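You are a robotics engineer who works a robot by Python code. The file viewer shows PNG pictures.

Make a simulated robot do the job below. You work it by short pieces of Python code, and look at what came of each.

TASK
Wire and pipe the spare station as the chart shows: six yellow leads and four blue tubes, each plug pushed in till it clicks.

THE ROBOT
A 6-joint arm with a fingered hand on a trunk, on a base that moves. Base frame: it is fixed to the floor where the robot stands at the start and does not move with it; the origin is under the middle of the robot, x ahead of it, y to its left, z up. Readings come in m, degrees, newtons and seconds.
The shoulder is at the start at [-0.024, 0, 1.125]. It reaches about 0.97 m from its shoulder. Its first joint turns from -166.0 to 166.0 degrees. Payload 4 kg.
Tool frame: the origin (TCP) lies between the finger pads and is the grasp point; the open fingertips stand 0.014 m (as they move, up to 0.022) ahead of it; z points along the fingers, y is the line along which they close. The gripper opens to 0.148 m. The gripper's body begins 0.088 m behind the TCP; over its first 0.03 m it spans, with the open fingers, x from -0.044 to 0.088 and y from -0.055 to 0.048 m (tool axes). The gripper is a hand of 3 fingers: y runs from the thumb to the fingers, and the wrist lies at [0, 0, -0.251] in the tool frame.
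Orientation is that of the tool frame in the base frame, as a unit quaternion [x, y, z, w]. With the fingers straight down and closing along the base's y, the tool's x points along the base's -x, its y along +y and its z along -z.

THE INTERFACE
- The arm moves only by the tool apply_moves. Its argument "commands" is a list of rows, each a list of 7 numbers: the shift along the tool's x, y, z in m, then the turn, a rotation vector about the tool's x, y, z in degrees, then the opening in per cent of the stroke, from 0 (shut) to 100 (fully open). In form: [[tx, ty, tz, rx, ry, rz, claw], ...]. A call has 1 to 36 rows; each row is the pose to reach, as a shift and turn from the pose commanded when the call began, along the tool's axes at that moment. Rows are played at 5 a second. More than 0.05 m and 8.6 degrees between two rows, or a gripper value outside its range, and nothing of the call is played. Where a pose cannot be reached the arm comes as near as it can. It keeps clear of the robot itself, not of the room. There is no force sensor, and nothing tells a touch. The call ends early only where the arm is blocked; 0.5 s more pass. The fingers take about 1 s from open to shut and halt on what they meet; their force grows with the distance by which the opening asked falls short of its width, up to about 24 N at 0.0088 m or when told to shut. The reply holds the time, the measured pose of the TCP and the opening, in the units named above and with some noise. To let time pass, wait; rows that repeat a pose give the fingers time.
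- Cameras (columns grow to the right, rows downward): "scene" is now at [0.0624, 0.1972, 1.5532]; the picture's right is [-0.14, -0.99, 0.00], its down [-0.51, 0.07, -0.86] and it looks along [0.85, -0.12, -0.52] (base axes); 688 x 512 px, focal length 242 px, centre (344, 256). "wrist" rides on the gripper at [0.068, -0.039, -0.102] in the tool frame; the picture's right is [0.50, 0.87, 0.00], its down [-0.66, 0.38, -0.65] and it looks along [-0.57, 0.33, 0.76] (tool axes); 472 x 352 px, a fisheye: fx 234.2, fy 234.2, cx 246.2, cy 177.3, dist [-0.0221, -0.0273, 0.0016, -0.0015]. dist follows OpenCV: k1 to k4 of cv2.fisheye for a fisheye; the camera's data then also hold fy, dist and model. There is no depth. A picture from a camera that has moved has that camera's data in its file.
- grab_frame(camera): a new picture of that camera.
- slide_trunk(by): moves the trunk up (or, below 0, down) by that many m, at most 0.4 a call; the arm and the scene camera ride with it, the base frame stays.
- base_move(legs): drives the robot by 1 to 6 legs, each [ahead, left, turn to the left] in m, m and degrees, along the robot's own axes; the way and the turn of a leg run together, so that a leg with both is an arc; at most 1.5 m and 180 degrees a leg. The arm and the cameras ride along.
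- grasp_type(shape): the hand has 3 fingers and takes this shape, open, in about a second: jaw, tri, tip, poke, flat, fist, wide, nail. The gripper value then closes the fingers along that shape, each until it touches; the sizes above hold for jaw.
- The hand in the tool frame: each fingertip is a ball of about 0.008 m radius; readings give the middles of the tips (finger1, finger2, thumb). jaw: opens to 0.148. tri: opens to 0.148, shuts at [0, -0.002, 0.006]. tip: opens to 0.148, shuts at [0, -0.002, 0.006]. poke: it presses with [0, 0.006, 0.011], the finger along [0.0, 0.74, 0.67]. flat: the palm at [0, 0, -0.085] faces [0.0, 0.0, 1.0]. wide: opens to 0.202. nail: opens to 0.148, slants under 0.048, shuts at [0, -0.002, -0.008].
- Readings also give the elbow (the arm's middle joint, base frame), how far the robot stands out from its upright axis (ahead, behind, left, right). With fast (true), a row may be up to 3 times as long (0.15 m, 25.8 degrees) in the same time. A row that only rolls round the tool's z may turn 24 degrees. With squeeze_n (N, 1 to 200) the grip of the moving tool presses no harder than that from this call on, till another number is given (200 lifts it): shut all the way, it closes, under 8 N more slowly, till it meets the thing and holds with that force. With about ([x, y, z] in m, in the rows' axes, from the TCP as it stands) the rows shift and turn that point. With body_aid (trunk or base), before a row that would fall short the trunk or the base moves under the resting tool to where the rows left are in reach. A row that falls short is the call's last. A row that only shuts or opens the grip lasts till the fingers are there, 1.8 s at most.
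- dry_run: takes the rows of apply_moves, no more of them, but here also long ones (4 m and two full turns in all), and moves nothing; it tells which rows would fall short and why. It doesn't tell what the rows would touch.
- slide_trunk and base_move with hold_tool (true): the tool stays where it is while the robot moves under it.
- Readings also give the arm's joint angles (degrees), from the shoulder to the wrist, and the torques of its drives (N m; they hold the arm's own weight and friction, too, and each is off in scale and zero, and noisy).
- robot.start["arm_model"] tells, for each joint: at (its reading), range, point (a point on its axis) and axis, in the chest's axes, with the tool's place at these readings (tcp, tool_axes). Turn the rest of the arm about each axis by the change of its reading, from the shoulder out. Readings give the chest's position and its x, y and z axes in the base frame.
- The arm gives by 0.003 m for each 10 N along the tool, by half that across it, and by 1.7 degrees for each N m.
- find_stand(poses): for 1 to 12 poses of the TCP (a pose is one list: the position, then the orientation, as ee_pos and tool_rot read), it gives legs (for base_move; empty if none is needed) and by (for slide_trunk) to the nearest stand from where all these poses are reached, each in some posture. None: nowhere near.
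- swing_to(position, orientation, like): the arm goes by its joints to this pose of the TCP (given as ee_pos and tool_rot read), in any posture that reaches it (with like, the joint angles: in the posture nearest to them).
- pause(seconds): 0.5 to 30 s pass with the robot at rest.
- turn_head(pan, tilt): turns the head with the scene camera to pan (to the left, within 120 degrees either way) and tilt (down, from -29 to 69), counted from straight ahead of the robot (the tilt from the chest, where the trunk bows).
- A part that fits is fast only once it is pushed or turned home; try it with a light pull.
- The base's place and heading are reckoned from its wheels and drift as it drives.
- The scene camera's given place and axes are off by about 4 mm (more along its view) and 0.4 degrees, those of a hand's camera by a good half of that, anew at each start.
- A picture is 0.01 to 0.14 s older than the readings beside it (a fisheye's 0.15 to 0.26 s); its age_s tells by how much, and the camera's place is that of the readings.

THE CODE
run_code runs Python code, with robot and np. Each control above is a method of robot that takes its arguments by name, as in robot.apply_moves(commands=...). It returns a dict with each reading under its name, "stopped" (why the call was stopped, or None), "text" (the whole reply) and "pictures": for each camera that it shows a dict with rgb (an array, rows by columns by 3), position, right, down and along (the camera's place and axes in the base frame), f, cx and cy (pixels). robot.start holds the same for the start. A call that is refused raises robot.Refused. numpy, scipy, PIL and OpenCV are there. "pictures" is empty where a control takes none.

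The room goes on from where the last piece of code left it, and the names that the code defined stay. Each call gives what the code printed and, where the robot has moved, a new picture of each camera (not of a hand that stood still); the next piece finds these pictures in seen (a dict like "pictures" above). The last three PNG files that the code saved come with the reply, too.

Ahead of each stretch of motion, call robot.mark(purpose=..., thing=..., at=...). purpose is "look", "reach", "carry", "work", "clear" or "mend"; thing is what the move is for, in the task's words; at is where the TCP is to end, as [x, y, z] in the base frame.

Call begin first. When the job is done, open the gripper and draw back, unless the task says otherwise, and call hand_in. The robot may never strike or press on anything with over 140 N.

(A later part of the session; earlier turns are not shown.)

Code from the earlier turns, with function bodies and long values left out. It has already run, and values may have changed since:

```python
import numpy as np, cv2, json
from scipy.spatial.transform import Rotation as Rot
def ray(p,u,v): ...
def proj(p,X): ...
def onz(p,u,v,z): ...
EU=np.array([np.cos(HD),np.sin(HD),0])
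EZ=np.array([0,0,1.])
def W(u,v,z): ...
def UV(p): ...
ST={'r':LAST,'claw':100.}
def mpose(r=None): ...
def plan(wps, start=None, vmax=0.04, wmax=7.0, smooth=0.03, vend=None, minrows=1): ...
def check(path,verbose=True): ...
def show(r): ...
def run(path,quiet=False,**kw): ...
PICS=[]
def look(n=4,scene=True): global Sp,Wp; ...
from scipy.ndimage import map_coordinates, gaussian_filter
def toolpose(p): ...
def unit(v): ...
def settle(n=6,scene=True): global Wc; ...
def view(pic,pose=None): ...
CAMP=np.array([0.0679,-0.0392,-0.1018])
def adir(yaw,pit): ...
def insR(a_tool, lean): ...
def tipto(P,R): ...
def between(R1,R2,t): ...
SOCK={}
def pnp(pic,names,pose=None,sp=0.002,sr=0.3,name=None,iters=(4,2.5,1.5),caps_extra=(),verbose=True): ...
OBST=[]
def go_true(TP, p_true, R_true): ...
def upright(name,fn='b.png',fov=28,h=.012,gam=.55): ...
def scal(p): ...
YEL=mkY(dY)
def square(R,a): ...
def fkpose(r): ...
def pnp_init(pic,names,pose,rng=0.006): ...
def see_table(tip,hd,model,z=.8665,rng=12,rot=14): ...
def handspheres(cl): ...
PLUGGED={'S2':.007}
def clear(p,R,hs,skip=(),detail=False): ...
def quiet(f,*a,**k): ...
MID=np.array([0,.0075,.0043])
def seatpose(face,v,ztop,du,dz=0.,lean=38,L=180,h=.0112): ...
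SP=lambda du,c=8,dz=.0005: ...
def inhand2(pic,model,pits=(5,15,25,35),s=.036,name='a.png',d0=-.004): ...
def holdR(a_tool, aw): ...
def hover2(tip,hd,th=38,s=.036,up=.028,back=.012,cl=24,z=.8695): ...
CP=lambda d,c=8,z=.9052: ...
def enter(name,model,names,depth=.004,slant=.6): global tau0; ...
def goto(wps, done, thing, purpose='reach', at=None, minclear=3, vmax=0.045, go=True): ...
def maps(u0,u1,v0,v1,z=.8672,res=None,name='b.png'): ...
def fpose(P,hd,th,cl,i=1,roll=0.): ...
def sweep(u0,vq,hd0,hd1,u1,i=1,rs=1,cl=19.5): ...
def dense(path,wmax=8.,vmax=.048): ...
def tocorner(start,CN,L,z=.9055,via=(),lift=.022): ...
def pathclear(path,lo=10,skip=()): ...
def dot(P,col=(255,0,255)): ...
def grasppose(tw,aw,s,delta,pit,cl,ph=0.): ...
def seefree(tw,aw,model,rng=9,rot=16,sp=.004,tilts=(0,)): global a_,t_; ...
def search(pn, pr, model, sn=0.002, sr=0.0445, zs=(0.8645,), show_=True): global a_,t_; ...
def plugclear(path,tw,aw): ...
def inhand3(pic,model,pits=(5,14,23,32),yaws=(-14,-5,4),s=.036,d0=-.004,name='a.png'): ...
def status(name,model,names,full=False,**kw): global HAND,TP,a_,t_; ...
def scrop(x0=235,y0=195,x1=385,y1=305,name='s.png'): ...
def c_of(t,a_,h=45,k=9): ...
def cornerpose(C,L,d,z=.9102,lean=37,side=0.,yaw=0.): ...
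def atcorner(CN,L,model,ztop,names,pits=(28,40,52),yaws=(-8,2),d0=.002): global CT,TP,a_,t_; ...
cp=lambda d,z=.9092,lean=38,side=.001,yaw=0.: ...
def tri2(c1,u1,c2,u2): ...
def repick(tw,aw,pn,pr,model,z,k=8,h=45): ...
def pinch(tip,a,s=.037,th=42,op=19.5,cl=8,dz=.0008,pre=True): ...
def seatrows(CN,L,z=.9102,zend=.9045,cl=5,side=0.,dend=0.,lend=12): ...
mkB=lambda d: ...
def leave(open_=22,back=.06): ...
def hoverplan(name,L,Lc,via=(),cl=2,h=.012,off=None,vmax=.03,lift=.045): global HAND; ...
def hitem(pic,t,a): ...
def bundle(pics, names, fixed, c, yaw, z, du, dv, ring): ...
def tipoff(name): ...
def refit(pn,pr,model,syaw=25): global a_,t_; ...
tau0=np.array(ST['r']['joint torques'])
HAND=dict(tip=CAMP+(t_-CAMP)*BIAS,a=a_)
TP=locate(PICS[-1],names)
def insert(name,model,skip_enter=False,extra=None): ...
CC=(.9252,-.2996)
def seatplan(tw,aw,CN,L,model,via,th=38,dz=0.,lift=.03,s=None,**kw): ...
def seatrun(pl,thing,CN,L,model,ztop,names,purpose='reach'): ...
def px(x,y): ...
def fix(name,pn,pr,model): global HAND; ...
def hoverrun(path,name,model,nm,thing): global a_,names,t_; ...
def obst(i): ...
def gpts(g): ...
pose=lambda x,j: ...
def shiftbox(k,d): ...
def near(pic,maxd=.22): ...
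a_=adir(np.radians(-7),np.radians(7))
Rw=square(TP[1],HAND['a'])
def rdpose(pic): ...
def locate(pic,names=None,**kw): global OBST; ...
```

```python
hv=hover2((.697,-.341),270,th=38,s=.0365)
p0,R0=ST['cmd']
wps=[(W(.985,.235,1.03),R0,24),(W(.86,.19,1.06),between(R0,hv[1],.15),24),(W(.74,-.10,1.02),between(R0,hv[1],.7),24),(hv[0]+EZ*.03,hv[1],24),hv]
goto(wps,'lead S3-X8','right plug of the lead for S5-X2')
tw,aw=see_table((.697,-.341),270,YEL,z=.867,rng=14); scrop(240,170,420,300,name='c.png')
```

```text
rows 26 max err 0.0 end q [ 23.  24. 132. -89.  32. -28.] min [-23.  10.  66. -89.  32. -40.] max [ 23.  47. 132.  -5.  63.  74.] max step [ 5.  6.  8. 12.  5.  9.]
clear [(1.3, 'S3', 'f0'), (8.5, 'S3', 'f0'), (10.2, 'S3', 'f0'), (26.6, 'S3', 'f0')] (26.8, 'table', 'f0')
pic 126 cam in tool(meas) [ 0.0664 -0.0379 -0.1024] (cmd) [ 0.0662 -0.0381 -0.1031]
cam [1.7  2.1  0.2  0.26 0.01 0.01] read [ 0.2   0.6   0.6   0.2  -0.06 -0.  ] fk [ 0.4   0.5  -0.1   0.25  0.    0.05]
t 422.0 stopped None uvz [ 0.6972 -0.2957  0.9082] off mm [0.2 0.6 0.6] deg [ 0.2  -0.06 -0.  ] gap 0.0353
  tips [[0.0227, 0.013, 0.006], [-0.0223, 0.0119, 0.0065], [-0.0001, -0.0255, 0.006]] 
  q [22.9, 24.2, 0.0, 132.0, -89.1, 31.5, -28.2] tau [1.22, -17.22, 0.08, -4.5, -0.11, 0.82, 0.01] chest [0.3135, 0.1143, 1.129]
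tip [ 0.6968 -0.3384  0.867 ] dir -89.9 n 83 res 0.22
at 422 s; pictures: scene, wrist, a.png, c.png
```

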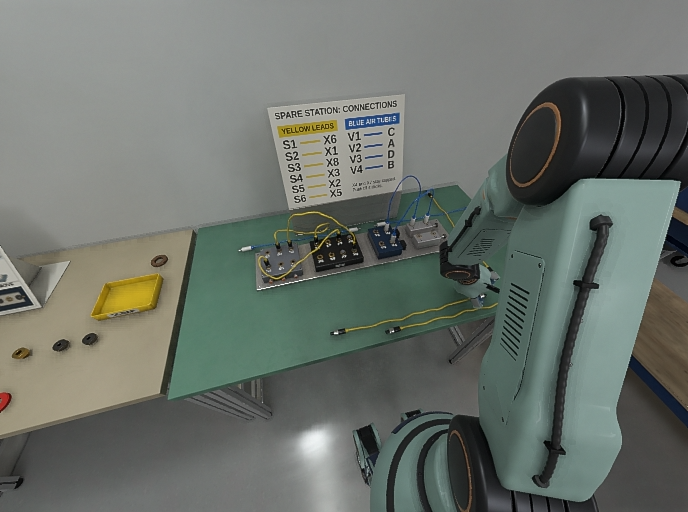

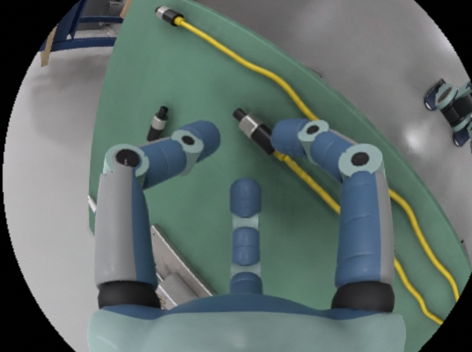

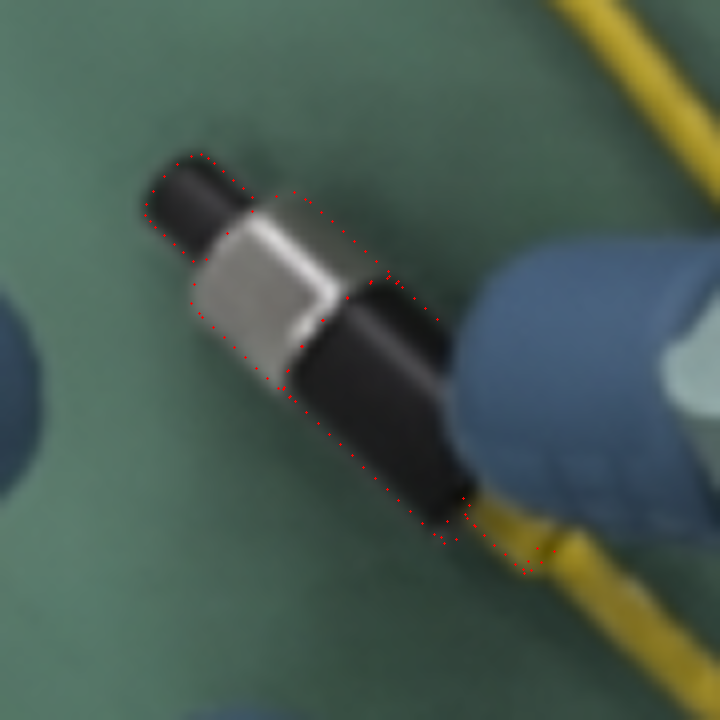

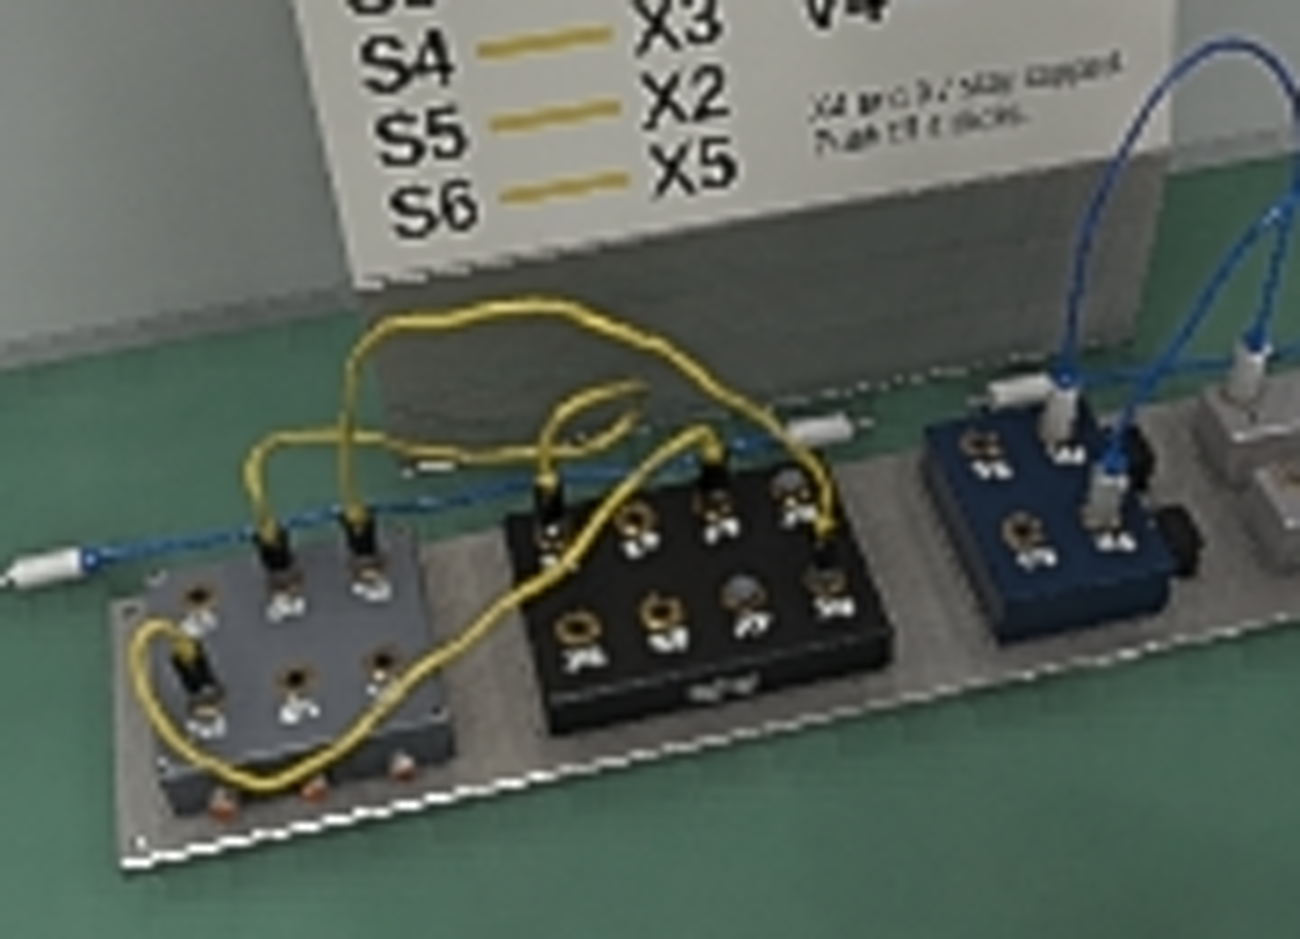

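```python
def yel(rgb):
    r,g,b=[rgb[...,k].astype(float) for k in range(3)]; return np.clip((np.minimum(r,g)-b)/(np.maximum(r,g)+8)-.35,0,.25)*4*(np.abs(r-g)<.3*r)
def trace(cam,poly,views,n=24,zs=np.arange(.862,1.12,.001),mask=yel):
    poly=np.array(poly,float); d=np.r_[0,np.cumsum(np.linalg.norm(np.diff(poly,axis=0),axis=1))]; t=np.linspace(0,d[-1],n); P=np.c_[np.interp(t,d,poly[:,0]),np.interp(t,d,poly[:,1])]
    Ms=[gaussian_filter(mask(p['rgb']),.8) for p,caps in views]; X=np.array([[onz(cam,*q,z) for z in zs] for q in P]); sc=np.zeros(X.shape[:2])
    for (p,caps),M in zip(views,Ms):
        uv=proj(p,X.reshape(-1,3)); sc+=map_coordinates(M,[uv[:,1],uv[:,0]],order=1,mode='constant').reshape(sc.shape)
    C=sc[0].copy(); bp=[]; pen=((zs[:,None]-zs[None])/.008)**2*.5
    for i in range(1,n): T=C[None]-pen; bp.append(T.argmax(1)); C=T.max(1)+sc[i]
    j=[C.argmax()]
    for b in bp[::-1]: j.append(b[j[-1]])
    j=j[::-1]; out=X[np.arange(n),j]
    for q,s_ in zip(out,sc[np.arange(n),j]): print(np.round(UV(q),3),round(s_,1),end='; ')
    print(); return out
Sc=scal(Sp); cv=lambda pts:[(240+x_/7.222-.5,170+y_/7.222-.5) for x_,y_ in pts]
vw=[view(PICS[i],PICS[i].get('TP') or quiet(locate,PICS[i])) for i in (116,119,121,122,125)]
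Y2p=trace(Sc,cv([(183,645),(160,623),(138,640),(145,700),(190,755),(265,787),(340,750),(400,690),(470,635),(565,565),(620,495),(660,455),(700,432),(712,455)]),vw,n=34)
```

```text
[0.952 0.301 0.95 ] 2.0; [0.959 0.307 0.956] 2.9; [0.955 0.315 0.957] 3.6; [0.948 0.319 0.951] 3.3; [0.94  0.32  0.943] 2.7; [0.934 0.319 0.934] 2.0; [0.929 0.314 0.925] 2.3; [0.923 0.31  0.917] 2.3; [0.919 0.302 0.91 ] 2.1; [0.916 0.294 0.903] 2.1; [0.913 0.285 0.896] 1.8; [0.913 0.275 0.895] 1.9; [0.915 0.264 0.897] 2.0; [0.916 0.253 0.9  ] 2.2; [0.919 0.243 0.903] 3.5; [0.923 0.234 0.908] 3.7; [0.929 0.224 0.911] 2.1; [0.938 0.215 0.91 ] 1.4; [0.942 0.205 0.913] 2.1; [0.945 0.194 0.918] 2.5; [0.946 0.184 0.924] 3.4; [0.95  0.173 0.927] 3.1; [0.954 0.163 0.93 ] 3.0; [0.959 0.152 0.932] 2.9; [0.964 0.141 0.934] 2.7; [0.969 0.131 0.937] 2.5; [0.984 0.121 0.932] 0.0; [1.    0.11  0.927] 0.0; [1.016 0.099 0.922] 1.8; [1.02  0.089 0.928] 3.0; [1.023 0.079 0.935] 3.1; [1.022 0.068 0.943] 2.9; [1.024 0.057 0.947] 2.7; [1.019 0.052 0.935] 4.9;
at 422 s; pictures: none, as the robot has not moved
```

```python
def archfit(cam,poly,a,b,Ln=.41):
    A=SOCK[a]+EZ*.038; B=SOCK[b]+EZ*.038; ch=unit(B-A); n0=unit(np.cross(ch,EZ)); n0*=np.sign(n0@EU)
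    for ph in (-20,-10,0,10,20,30,40,50):
        nr=n0*np.cos(np.radians(ph))-EZ*np.sin(np.radians(ph)); o=np.array(cam['position']); P=np.array([o+ray(cam,*q)*((A-o)@nr)/(ray(cam,*q)@nr) for q in poly])
        print(ph,round(np.linalg.norm(np.diff(P,axis=0),axis=1).sum(),3),'top',np.round(UV(P[P[:,2].argmax()]),3))
archfit(Sc,cv([(353,520),(345,440),(355,360),(385,325),(460,315),(540,302),(600,320),(670,350),(730,395),(790,440),(820,475),(826,520)]),'S3','X8')
```

```text
-20 0.483 top [0.925 0.136 1.122]
-10 0.412 top [0.966 0.131 1.089]
0 0.375 top [0.992 0.128 1.067]
10 0.354 top [1.012 0.126 1.051]
20 0.343 top [1.028 0.124 1.037]
30 0.338 top [1.042 0.123 1.026]
40 0.338 top [1.055 0.121 1.015]
50 0.343 top [1.069 0.12  1.004]
at 422 s; pictures: none, as the robot has not moved
```

```python
pl=seatplan(tw,aw,CC,225,YEL,[(.74,-.315,.94,.3),(.83,-.335,.945,.7)],th=38,dz=.0012,s=.037)
seatrun(pl,'right plug of the lead for S5-X2',CC,225,YEL,.904,None); scrop(300,190,520,350,name='c.png')
```

```text
rows 30 max err 0.0 end q [ 34.  46.  74.  20.  53. -90.] min [  24.   21.   74.  -97.   22. -125.] max [ 46.  50. 132.  56.  63. -20.] max step [ 3.  4.  5. 24.  6. 22.]
down [(14.3, 'table', 'f0'), (5.1, 'table', 'f0'), (1.6, 'table', 'f0'), (-1.0, 'table', 'f0'), (0.2, 'table', 'f0')]
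carry (18.3, 'rod', 'f1')
slip [(6.3, 'rod', 'f1'), (5.1, 'rod', 'f1'), (2.7, 'rod', 'f1'), (0.3, 'rod', 'f1'), (0.2, 'rod', 'f1'), (0.2, 'rod', 'f1'), (0.1, 'rod', 'f1'), (-0.0, 'rod', 'f1')]
pic 127 cam in tool(meas) [ 0.0672 -0.0392 -0.1015] (cmd) [ 0.0685 -0.0391 -0.1015]
cam [-0.6   0.8  -0.5   0.22  0.15 -0.09] read [-1.    1.3  -0.1   0.19  0.1  -0.05] fk [-0.8   0.1  -0.2   0.17  0.07 -0.05]
423.2 [[0.0175, 0.0096, 0.0049], [-0.0173, 0.0097, 0.0052], [0.0001, -0.0201, 0.0054]] [0.96, -16.18, -0.04, -3.37, -0.04, 0.5, 0.1]
428.7 [[0.0135, 0.0044, 0.0038], [-0.0142, 0.0065, 0.0034], [-0.0003, -0.0138, 0.0036]] [-0.09, -25.13, 0.15, -8.76, 0.68, 0.94, 0.14]
431.2 [[0.0133, 0.0074, 0.0048], [-0.0139, 0.0081, 0.0051], [0.0006, -0.0159, 0.0056]] [1.58, -25.48, 0.01, -9.55, 0.16, 0.14, 0.12]
t 431.7 stopped None uvz [ 0.9184 -0.3041  0.9082] off mm [-1.   1.3 -0.1] deg [ 0.19  0.1  -0.05] gap 0.0202
  tips [[0.0133, 0.0074, 0.0048], [-0.0139, 0.0081, 0.0051], [0.0006, -0.0159, 0.0056]] 
  q [33.7, 45.8, 0.0, 73.7, 20.1, 53.6, -90.4] tau [2.02, -25.63, 0.27, -9.04, 0.19, 0.03, 0.02] chest [0.3136, 0.1142, 1.129]
[5.82, 5.82, 5.78, 5.53, 4.65]
in hand: tip [-18.2 -10.3  34.1] yaw,pitch [-26.   20.9] pinch s 38.1 side -1.0 delta -5.9 n 80 res 0.24
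pnp: true-cmd mm [ 4.13  1.47 -3.41] deg [ 0.21  0.11 -0.07] dr -0.07 {'D': (15, 0.14)}
tip [ 0.9356 -0.3192  0.8676] dir [ 0.21 -0.41 -0.89] apex at s 42.5, axis out 1.5 side 2.7 nut side 16.8 out 5.1
at 432 s; pictures: scene, wrist, a.png, b.png, c.png
```

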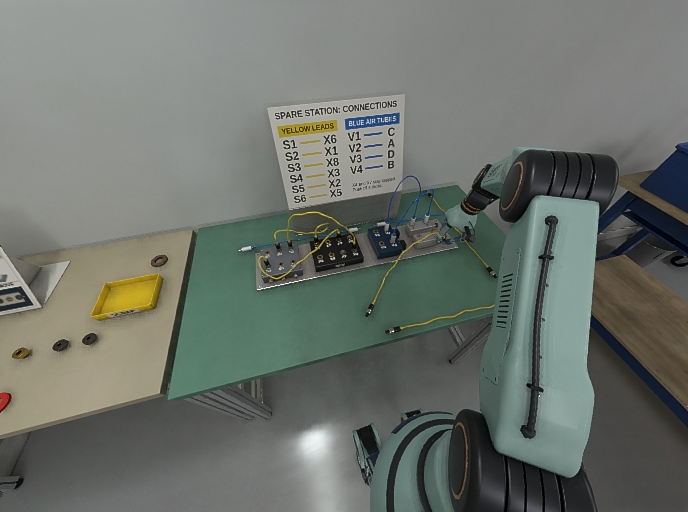

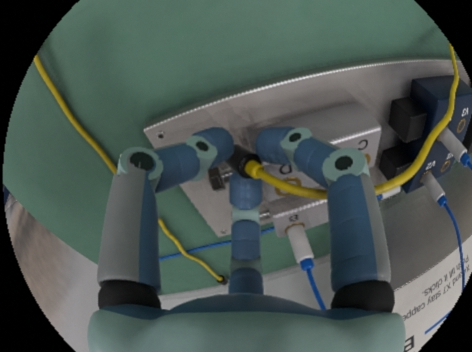

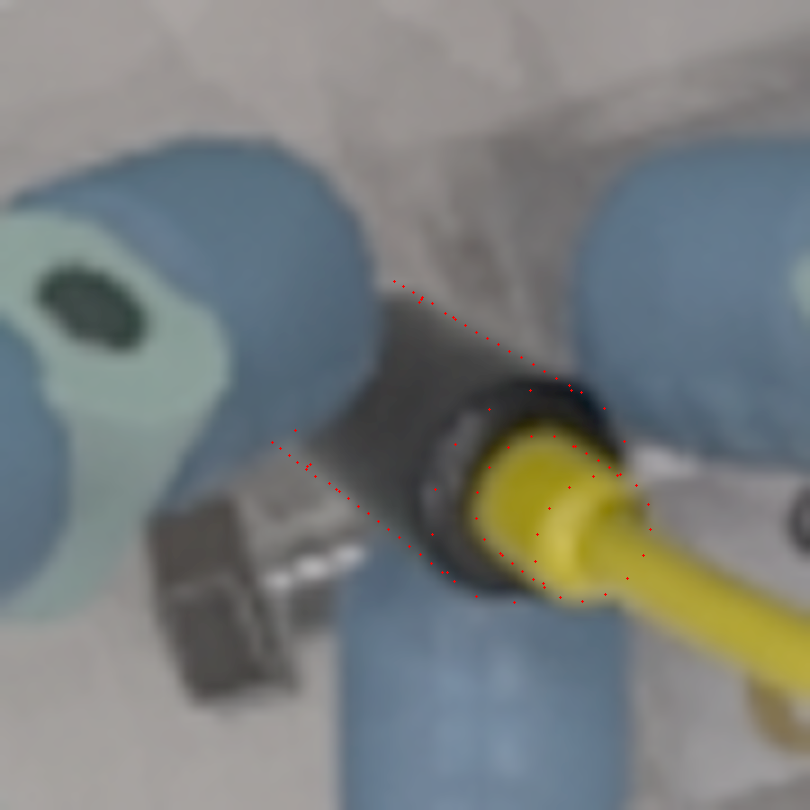

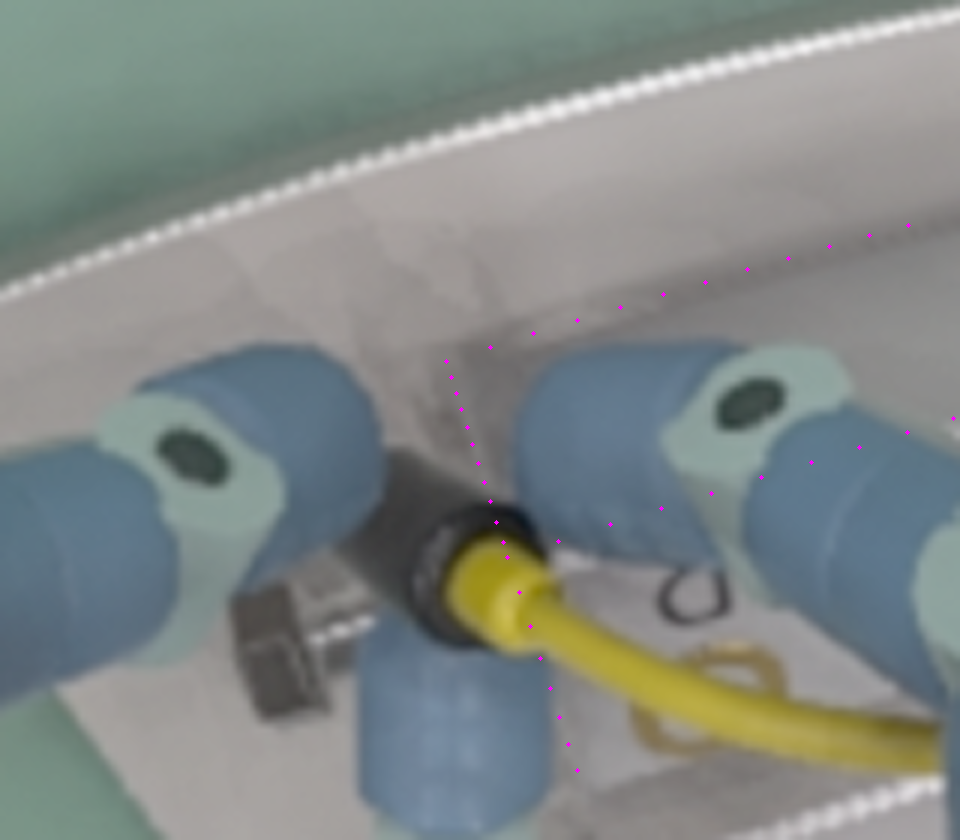

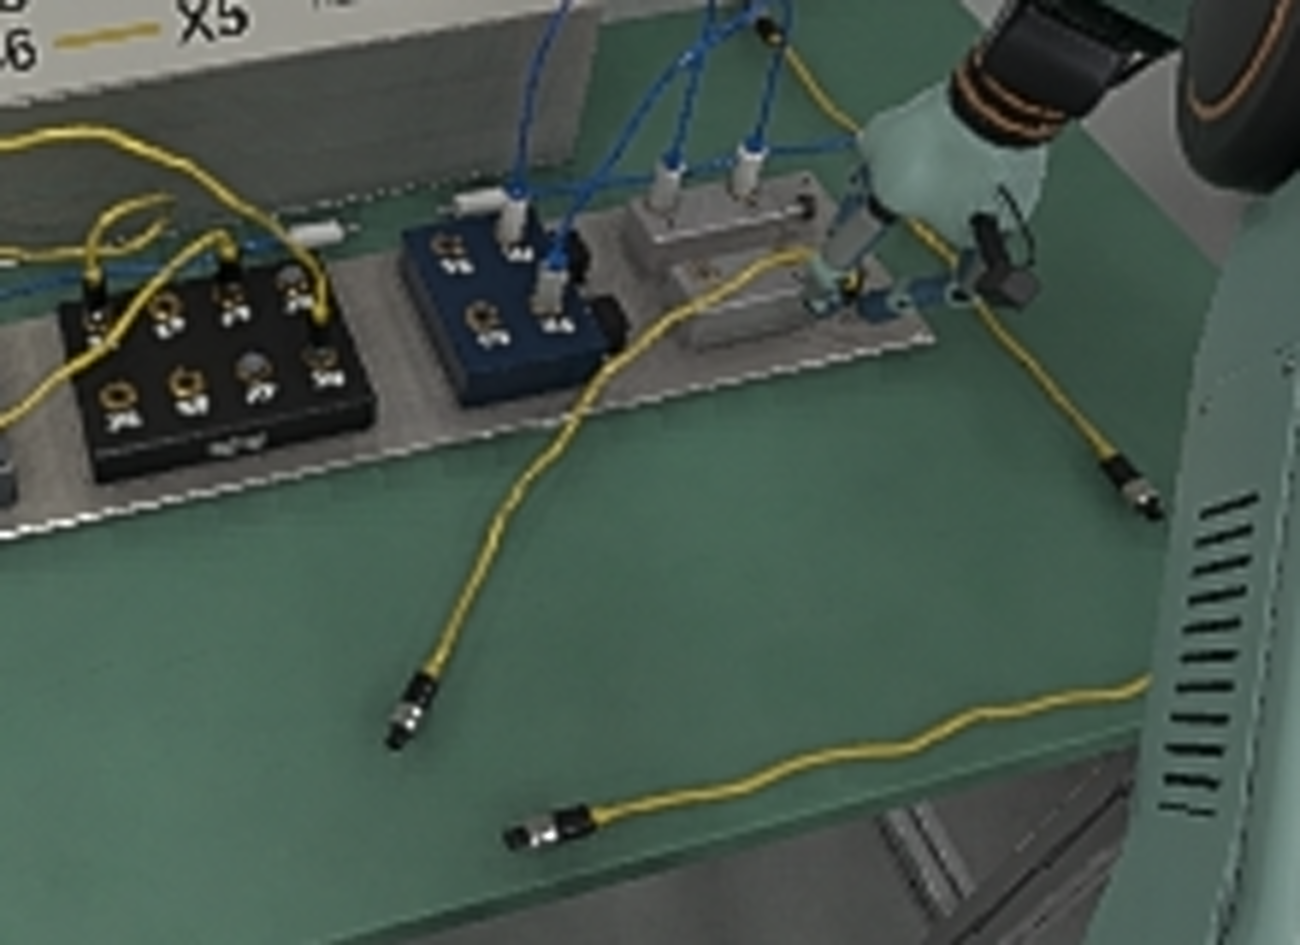

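```python
def alignrows(at,down=.002,n=3,cl=5):
    p0,R0=ST['cmd']; G=np.array([0,0,.0055]); aw=R0@a_; b=R0@at; ax=np.cross(b,aw); rv=unit(ax)*np.arcsin(np.linalg.norm(ax)); out=[]
    n=max(n,int(np.ceil(np.degrees(np.linalg.norm(rv))/7)))
    for k in range(1,n+1):
        R=Rot.from_rotvec(rv*k/n).as_matrix()@R0; out.append((p0+R0@G+aw*down*min(1,2*k/n)-R@G,R,cl))
    return out
st=alignrows(adir(np.radians(-1),np.radians(7)),down=.003); check(st); print(pathclear(st))
run(st,quiet=True,squeeze_n=2); settle(4,False); show(ST['r'])
t_,a_=inhand3(PICS[-1],YEL,pits=(3,13,23),yaws=(-18,-8,2),d0=-.007,s=.034)
```

```text
rows 5 max err 0.0 end q [ 25.  36.  97. -22.  18. -50.] min [ 25.  36.  79. -22.  18. -88.] max [ 32.  43.  97.  17.  45. -50.] max step [ 2.  3.  6. 18.  8. 18.]
[(-0.2, 'rod', 'f1'), (-0.3, 'rod', 'f1'), (0.1, 'rod', 'f1'), (0.2, 'cyl', 'f0'), (-0.1, 'cyl', 'f0')]
pic 128 cam in tool(meas) [ 0.0692 -0.0387 -0.1014] (cmd) [ 0.069  -0.0392 -0.1032]
cam [-1.1   1.8   0.2   0.22  0.18  0.22] read [-0.5   0.7   1.6   0.02  0.06  0.31] fk [-0.7  -0.    0.    0.11  0.17  0.15]
t 433.7 stopped None uvz [ 0.9188 -0.3034  0.9069] off mm [-0.5  0.7  1.6] deg [0.02 0.06 0.31] gap 0.0201
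  tips [[0.0133, 0.0074, 0.0048], [-0.0139, 0.0081, 0.0051], [0.0006, -0.0159, 0.0056]] 
  q [25.1, 36.0, 0.0, 97.3, -21.2, 17.7, -50.8] tau [0.43, -23.06, 0.24, -8.49, 0.03, -0.59, 0.0] chest [0.3135, 0.1142, 1.129]
[6.21, 6.19, 6.15, 5.38, 4.5]
in hand: tip [-17.   -7.8  35. ] yaw,pitch [-24.9  14.5] pinch s 37.0 side -0.9 delta -6.8 n 89 res 0.28
at 434 s; pictures: scene, wrist, a.png
```

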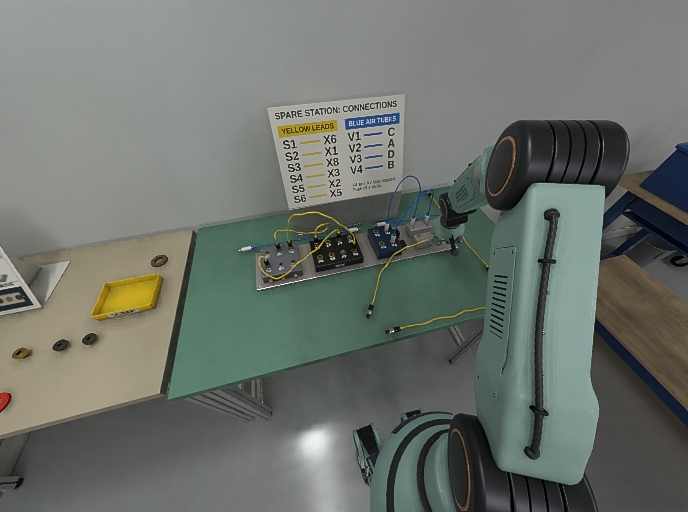

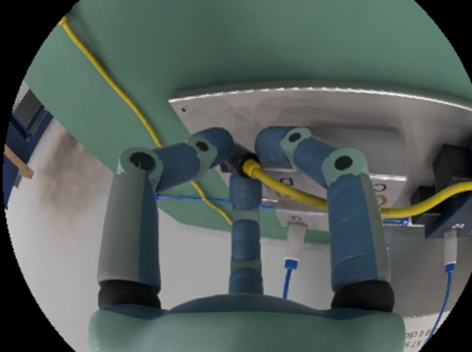

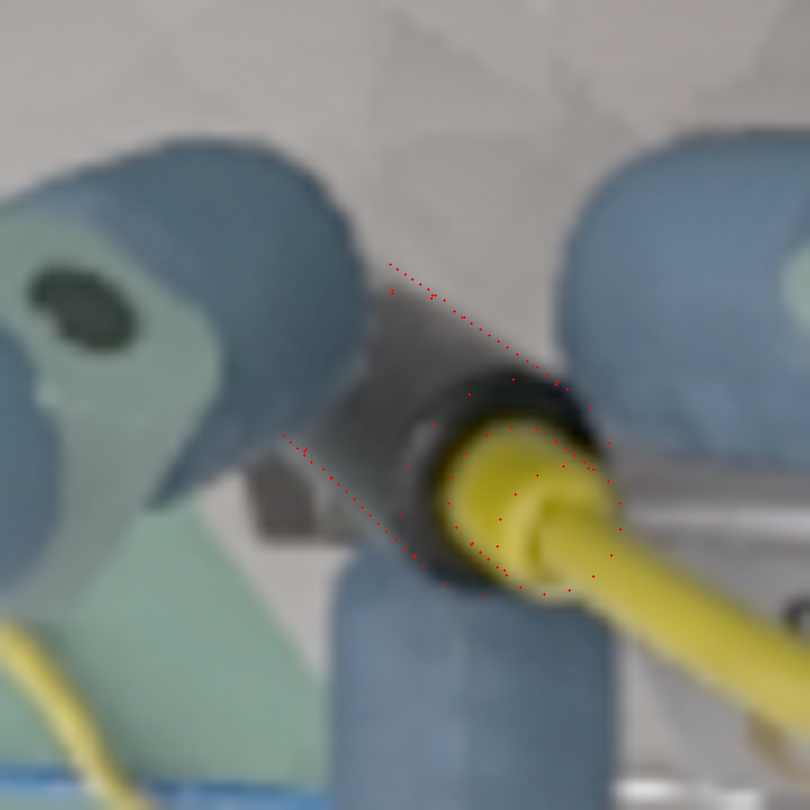

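```python
def standrows(P,L,z,press=.006,cl=5,at=None,lift=.012):
    G=np.array([0,0,.0055]); sG=(t_-G)@a_; at=adir(0,np.radians(8)) if at is None else at
    R1=insR(a_,L); R2=insR(at,L); g=lambda R,h:(W(P[0],P[1],z+sG+h)-R@G,R,cl); p0,R0=ST['cmd']
    go=plan([((p0+g(R1,0)[0])/2+EZ*lift,between(R0,R1,.6),cl),g(R1,.004)],vmax=.03,wmax=8,smooth=.01)
    n=max(3,int(np.ceil(np.degrees(Rot.from_matrix(R1.T@R2).magnitude())/6.5)))
    return go+[g(R1,-press*.3),g(R1,-press*.6)]+[g(between(R1,R2,k/n),-press*(.6+.4*k/n)) for k in range(1,n+1)]
st=standrows((.872,-.288),245,.8595,press=.0062); check(st); print(pathclear(st)); print([np.round(UV(p+R@t_),3).tolist() for p,R,c in st[:12]])
```

```text
rows 17 max err 0.0 end q [  33.   42.   83.   16.   50. -108.] min [  26.   36.   41.  -13.   20. -108.] max [ 33.  64.  96.  16.  96. -60.] max step [ 2.  6. 11. 11. 10. 13.]
[(1.1, 'cyl', 'f1'), (-0.3, 'cyl', 'f1'), (-1.8, 'cyl', 'f1'), (-1.7, 'cyl', 'f1'), (1.6, 'cyl', 'f1'), (4.3, 'cyl', 'f1'), (3.1, 'cyl', 'f1'), (4.3, 'cyl', 'f1'), (4.7, 'cyl', 'f1'), (4.2, 'cyl', 'f1'), (0.0, 'cyl', 'f1'), (-0.9, 'cyl', 'f1'), (1.8, 'cyl', 'f1'), (4.8, 'cyl', 'f1'), (8.0, 'cyl', 'f1'), (10.6, 'cyl', 'f1'), (11.4, 'plate', 'f1')]
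[[0.933, -0.33, 0.88], [0.928, -0.326, 0.879], [0.922, -0.321, 0.878], [0.916, -0.316, 0.877], [0.909, -0.311, 0.877], [0.901, -0.305, 0.875], [0.892, -0.299, 0.87], [0.883, -0.294, 0.867], [0.877, -0.291, 0.865], [0.874, -0.289, 0.864], [0.874, -0.289, 0.858], [0.874, -0.289, 0.856]]
at 434 s; pictures: none, as the robot has not moved
```

```python
def standrows(P,L,z,press=.006,cl=5,at=None,lift=.012,first=None):
    G=np.array([0,0,.0055]); sG=(t_-G)@a_; at=adir(0,np.radians(8)) if at is None else at
    R1=insR(a_,L); R2=insR(at,L); g=lambda R,h:(W(P[0],P[1],z+sG+h)-R@G,R,cl); p0,R0=ST['cmd']
    go=plan((first or [])+[((p0+g(R1,0)[0])/2+EZ*lift,between(R0,R1,.5),cl),g(R1,.004)],vmax=.03,wmax=8,smooth=.01)
    n=max(3,int(np.ceil(np.degrees(Rot.from_matrix(R1.T@R2).magnitude())/6.5)))
    return go+[g(R1,-press*.3),g(R1,-press*.6)]+[g(between(R1,R2,k/n),-press*(.6+.4*k/n)) for k in range(1,n+1)]
p0,R0=ST['cmd']
st=standrows((.838,-.268),240,.8595,press=.0062,first=[(p0+W(-.014,0,.006),R0,5)]); qs,es=check(st); cs=pathclear(st); print(cs)
assert min(cs)[0]>0 and es.max()<.002
robot.mark(purpose="mend",thing="right plug of the lead for S5-X2, centring it in the fingers",at=[float(x) for x in st[-1][0]])
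run(st,quiet=True,squeeze_n=2); settle(4,True); show(ST['r'])
t_,a_=inhand3(PICS[-1],YEL,pits=(3,13,23),yaws=(-18,-8,2),d0=-.007,s=.033); print(np.round(UV(mpose()[0]+mpose()[1]@t_),4))
```

```text
rows 17 max err 0.0 end q [  33.   37.   94.   18.   44. -106.] min [  26.   34.   62.  -21.   17. -106.] max [ 34.  55.  99.  18.  85. -51.] max step [ 2.  4.  8. 15. 10. 17.]
[(4.3, 'cyl', 'f1'), (5.4, 'cyl', 'f1'), (8.5, 'cyl', 'f1'), (13.3, 'cyl', 'f1'), (16.6, 'cyl', 'f1'), (20.8, 'cyl', 'f1'), (25.5, 'cyl', 'f1'), (26.7, 'cyl', 'f1'), (26.5, 'cyl', 'f1'), (26.3, 'table', 'f1'), (20.4, 'table', 'f1'), (18.6, 'table', 'f1'), (18.9, 'table', 'f2'), (18.8, 'table', 'f2'), (18.7, 'table', 'f2'), (18.5, 'table', 'f2'), (18.4, 'table', 'f2')]
pic 129 cam in tool(meas) [ 0.0678 -0.0381 -0.101 ] (cmd) [ 0.0688 -0.0378 -0.1022]
cam [-0.4   1.4   0.3  -0.12  0.19 -0.  ] read [-1.    0.4   1.   -0.11  0.18  0.02] fk [-1.1   0.5   0.2  -0.1   0.18 -0.08]
t 438.0 stopped None uvz [ 0.8366 -0.2682  0.8946] off mm [-1.   0.4  1. ] deg [-0.11  0.18  0.02] gap 0.0197
  tips [[0.0133, 0.0074, 0.0048], [-0.0138, 0.0061, 0.0047], [0.0006, -0.0159, 0.0056]] 
  q [33.3, 36.8, 0.0, 94.5, 17.3, 44.2, -105.8] tau [1.67, -22.16, 0.24, -8.16, 0.12, 0.19, 0.01] chest [0.3136, 0.1142, 1.129]
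[5.62, 5.61, 5.61, 5.52, 5.47]
in hand: tip [ -7.9 -10.8  31.6] yaw,pitch [-11.4  22.4] pinch s 32.4 side -1.5 delta -5.8 n 79 res 0.24
[ 0.8402 -0.2777  0.8618]
at 439 s; pictures: scene, wrist, a.png
```

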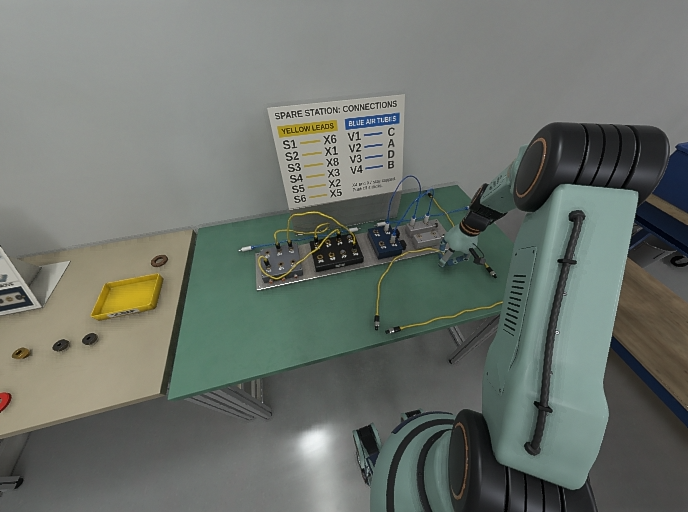

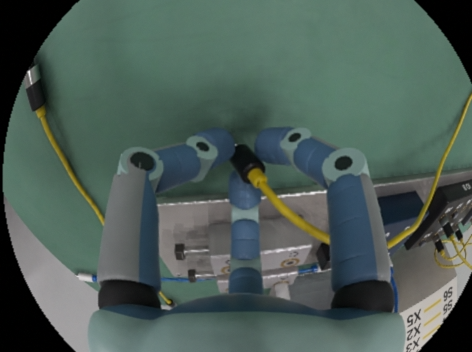

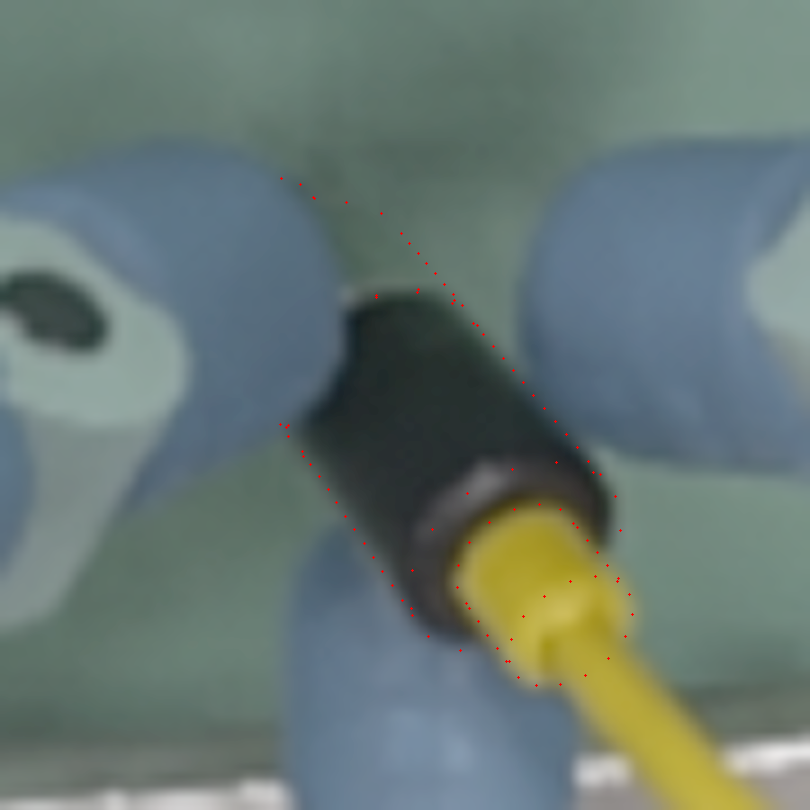

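```python
p0,R0=ST['cmd']
run([(p0+W(.001,-.0045,-.0005),R0,2),(p0+W(.002,-.009,-.0008),R0,2)],quiet=True,squeeze_n=7)
a_=adir(np.radians(-7),np.radians(13)); t_=MID+a_*.033
path=hoverplan('X2',240,225,via=[(.862,-.23,1.05,.3),(.865,-.10,1.09,.6),(.875,.05,1.04,1),(.92,.094,1.0,1),(1.03,.094,.998,1)],off=W(-.0005,.0003,.0008),vmax=.04,h=.022,lift=.05)
hoverrun(path,'X2',YEL,None,'right plug of the lead for S5-X2'); scrop(240,170,460,350,name='c.png')
```

```text
rows 21 max err 0.0 end q [ -4.  47.  59.  12.  65. -62.] min [  -5.   16.   56.   12.   45. -107.] max [ 35.  47.  97.  17.  70. -60.] max step [ 4.  7. 12.  1.  6.  4.]
clear (7.6, 'X3', 'f2') hover (7.6, 'X3', 'f2') seated [(0.1, 'X3', 'f2'), (6.5, 'X1', 'f0'), (8.5, 'X', 'f2'), (33.2, 'capX7', 'f2')]
nose [[0.84, -0.282, 0.875], [0.847, -0.266, 0.943], [0.863, -0.229, 1.012], [0.865, -0.153, 1.038], [0.867, -0.075, 1.045], [0.872, 0.001, 1.02], [0.893, 0.068, 0.988], [0.957, 0.095, 0.963], [1.026, 0.095, 0.953], [1.021, 0.094, 0.919]]
pic 130 cam in tool(meas) [ 0.0703 -0.0415 -0.1041] (cmd) [ 0.07   -0.0398 -0.1041]
cam [-2.2  -0.    2.2  -0.12  0.04  0.07] read [ 1.    1.1   0.1  -0.2  -0.01  0.07] fk [-0.2  -0.2   0.2  -0.17 -0.   -0.  ]
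t 445.4 stopped None uvz [1.0216 0.094  0.9555] off mm [1.  1.1 0.1] deg [-0.2  -0.01  0.07] gap 0.0183
  tips [[0.0104, 0.0047, 0.0025], [-0.0119, 0.0062, 0.0042], [-0.0011, -0.0132, 0.0042]] 
  q [-4.1, 47.3, 0.0, 59.5, 11.8, 65.3, -61.5] tau [-0.24, -25.97, -0.12, -9.39, 0.09, -0.16, 0.05] chest [0.3134, 0.1142, 1.129]
pnp: true-cmd mm [-1.27  0.06  1.18] deg [0.   0.08 0.1 ] dr -0.09 {'S6': (31, 0.53), 'X1': (22, 0.24), 'X2': (30, 0.25), 'X3': (21, 0.17), 'X4': (22, 0.18), 'X5': (36, 0.2), 'X6': (36, 0.21), 'X7': (30, 0.08), 'X8': (21, 0.17)}
[5.44, 5.42, 5.42, 5.19, 5.11]
in hand: tip [-3.9 -6.9 31.6] yaw,pitch [-3.9 11.2] pinch s 30.3 side -0.5 delta -6.6 n 66 res 0.28
tip-socket mm [ 0.3  -2.35 24.34] dir [-0.037 -0.005 -0.999]
at 445 s; pictures: scene, wrist, a.png, b.png, c.png
```

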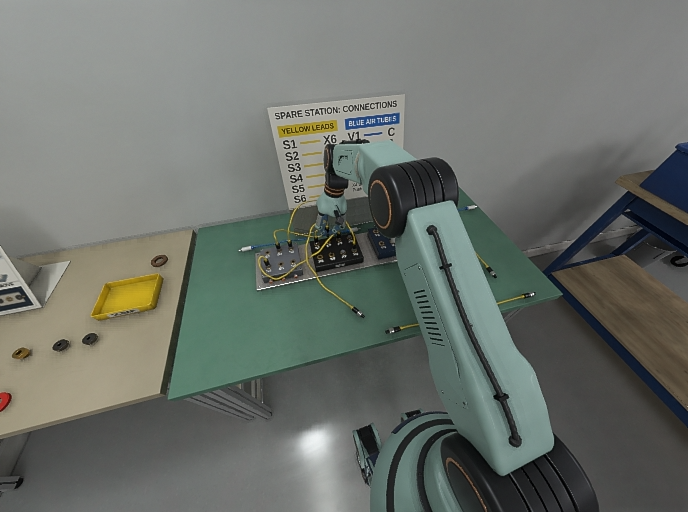

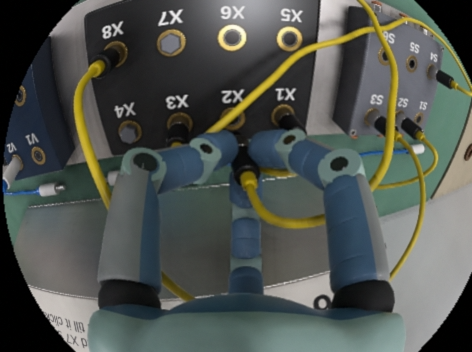

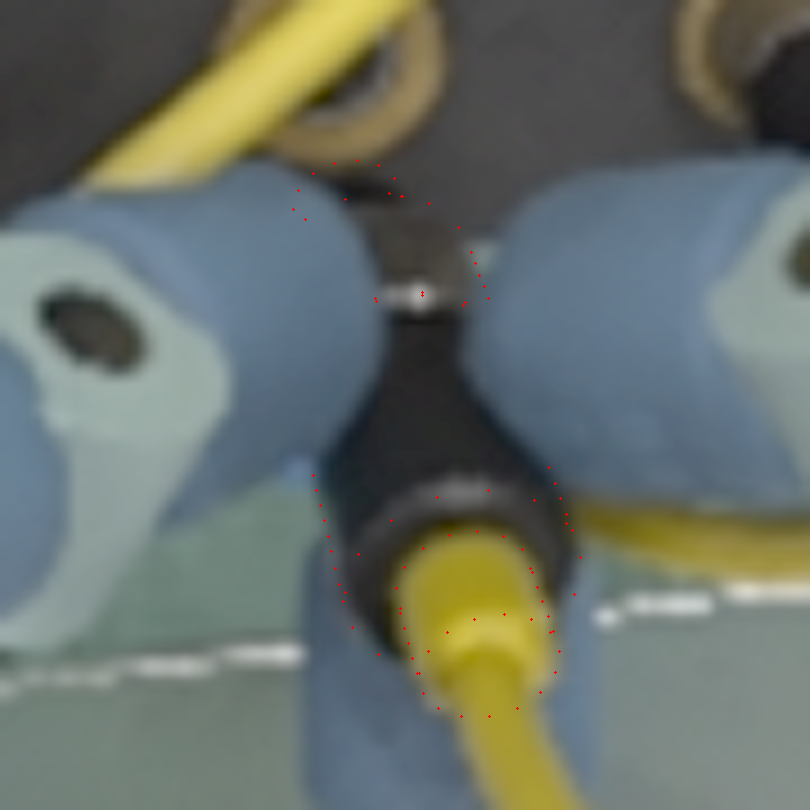

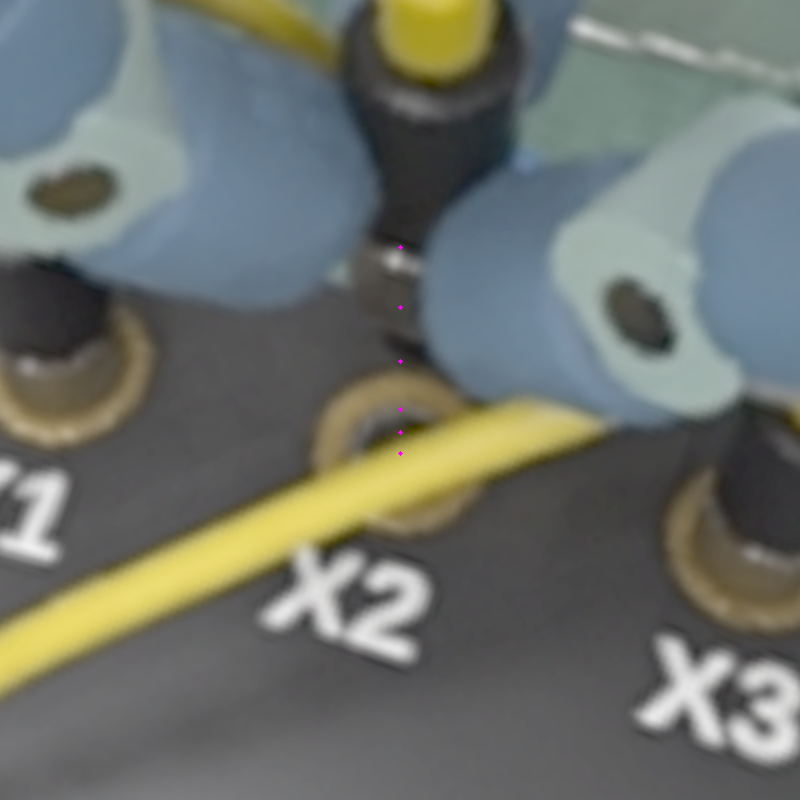

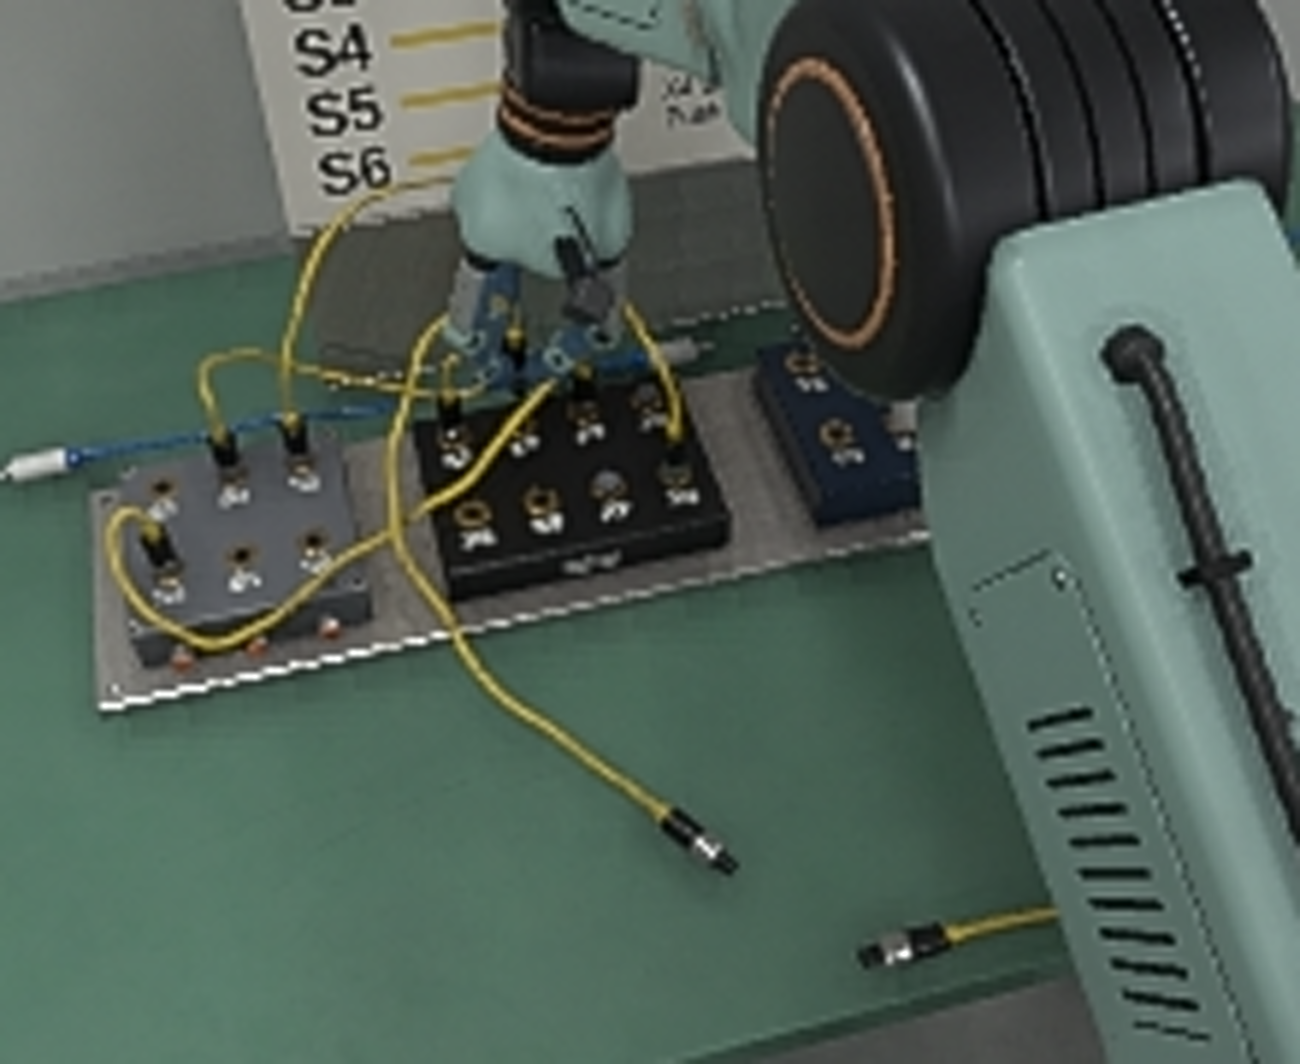

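```python
for dl in (-12,-9,-6,-3,0):
    Rw=Rot.from_rotvec(EZ*np.radians(dl)).as_matrix()@square(TP[1],HAND['a']); print(dl,clear(tipto(SOCK['X2']-EZ*.012,Rw),Rw,handspheres(7),detail=True))
TURN=0.
def enter(name,model,names,depth=.004,slant=.6):
    global tau0,TURN
    tau0=np.array(ST['r']['joint torques'])
    Rw=Rot.from_rotvec(EZ*np.radians(TURN)).as_matrix()@square(TP[1],HAND['a']); TURN=0.; c=ST['claw']; sg=Rw@unit(HAND['tip']-CAMP); hz=sg*[1,1,0]/abs(sg[2])*slant
    robot.mark(purpose="work",thing="plug into "+name,at=[float(x) for x in tipto(SOCK[name]-EZ*.01,Rw)])
    g=lambda d,k:(*go_true(TP,tipto(SOCK[name]+EZ*d+hz*k,Rw),Rw),c)
    path=plan([g(.005,-.002)],vmax=.009,wmax=3)+[g(.002,-.002),g(0,0),g(-.0018,.0012),g(-depth,0)]
    r=run(path,quiet=True); settle(4,False); show(ST['r'])
    status(name,model,names); upright(name,fov=22,h=.010,gam=.45)
    print('F',round((ST['r']['joint torques'][1]-tau0[1])/.655,1))
```

```text
-12 [(1.5, 'X1', 'f0'), (6.6, 'X', 'f2'), (10.3, 'X3', 'f2'), (27.5, 'capX7', 'f2')]
-9 [(2.8, 'X1', 'f0'), (6.6, 'X', 'f2'), (8.5, 'X3', 'f2'), (28.4, 'capX7', 'f2')]
-6 [(4.2, 'X1', 'f0'), (6.6, 'X', 'f2'), (6.7, 'X3', 'f2'), (29.4, 'capX7', 'f2')]
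-3 [(4.9, 'X3', 'f2'), (5.6, 'X1', 'f0'), (6.6, 'X', 'f2'), (30.5, 'capX7', 'f2')]
0 [(3.0, 'X3', 'f2'), (6.6, 'X', 'f2'), (7.0, 'X1', 'f0'), (31.6, 'capX7', 'f2')]
at 445 s; pictures: none, as the robot has not moved
```

```python
TURN=-4.; insert('X2',YEL)
```

```text
pic 131 cam in tool(meas) [ 0.0678 -0.0388 -0.1009] (cmd) [ 0.0695 -0.0372 -0.106 ]
cam [-0.1   1.2   4.9  -0.23 -0.2  -0.06] read [-0.4   0.5   5.7  -0.31 -0.26 -0.12] fk [ 0.   -0.1   4.5  -0.32 -0.27 -0.13]
t 447.6 stopped None uvz [1.0187 0.0958 0.9327] off mm [-0.4  0.5  5.7] deg [-0.31 -0.26 -0.12] gap 0.0183
  tips [[0.0104, 0.0047, 0.0025], [-0.0109, 0.0067, 0.0032], [0.0005, -0.0124, 0.0036]] 
  q [-4.4, 46.4, 0.0, 65.7, 12.4, 56.9, -58.9] tau [-0.21, -19.17, 0.17, -5.15, -0.12, -0.14, 0.01] chest [0.3127, 0.1141, 1.129]
pnp: true-cmd mm [-1.03  0.08  5.59] deg [-0.21 -0.43 -0.11] dr -0.11 {'S3': (18, 0.51), 'S6': (31, 0.31), 'X1': (18, 0.18), 'X2': (17, 0.29), 'X3': (15, 0.16), 'X4': (15, 0.22), 'X5': (30, 0.17), 'X6': (36, 0.19), 'X7': (24, 0.07), 'X8': (21, 0.16)}
in hand: tip [-2.8 -7.2 31. ] yaw,pitch [-2.8 11.7] pinch s 30.3 side -0.4 delta -6.9 n 66 res 0.22
tip-socket mm [-0.55  0.13  1.09] dir [-0.011 -0.    -1.   ]
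F 10.4
==> not centred
at 448 s; pictures: scene, wrist, a.png, b.png
```

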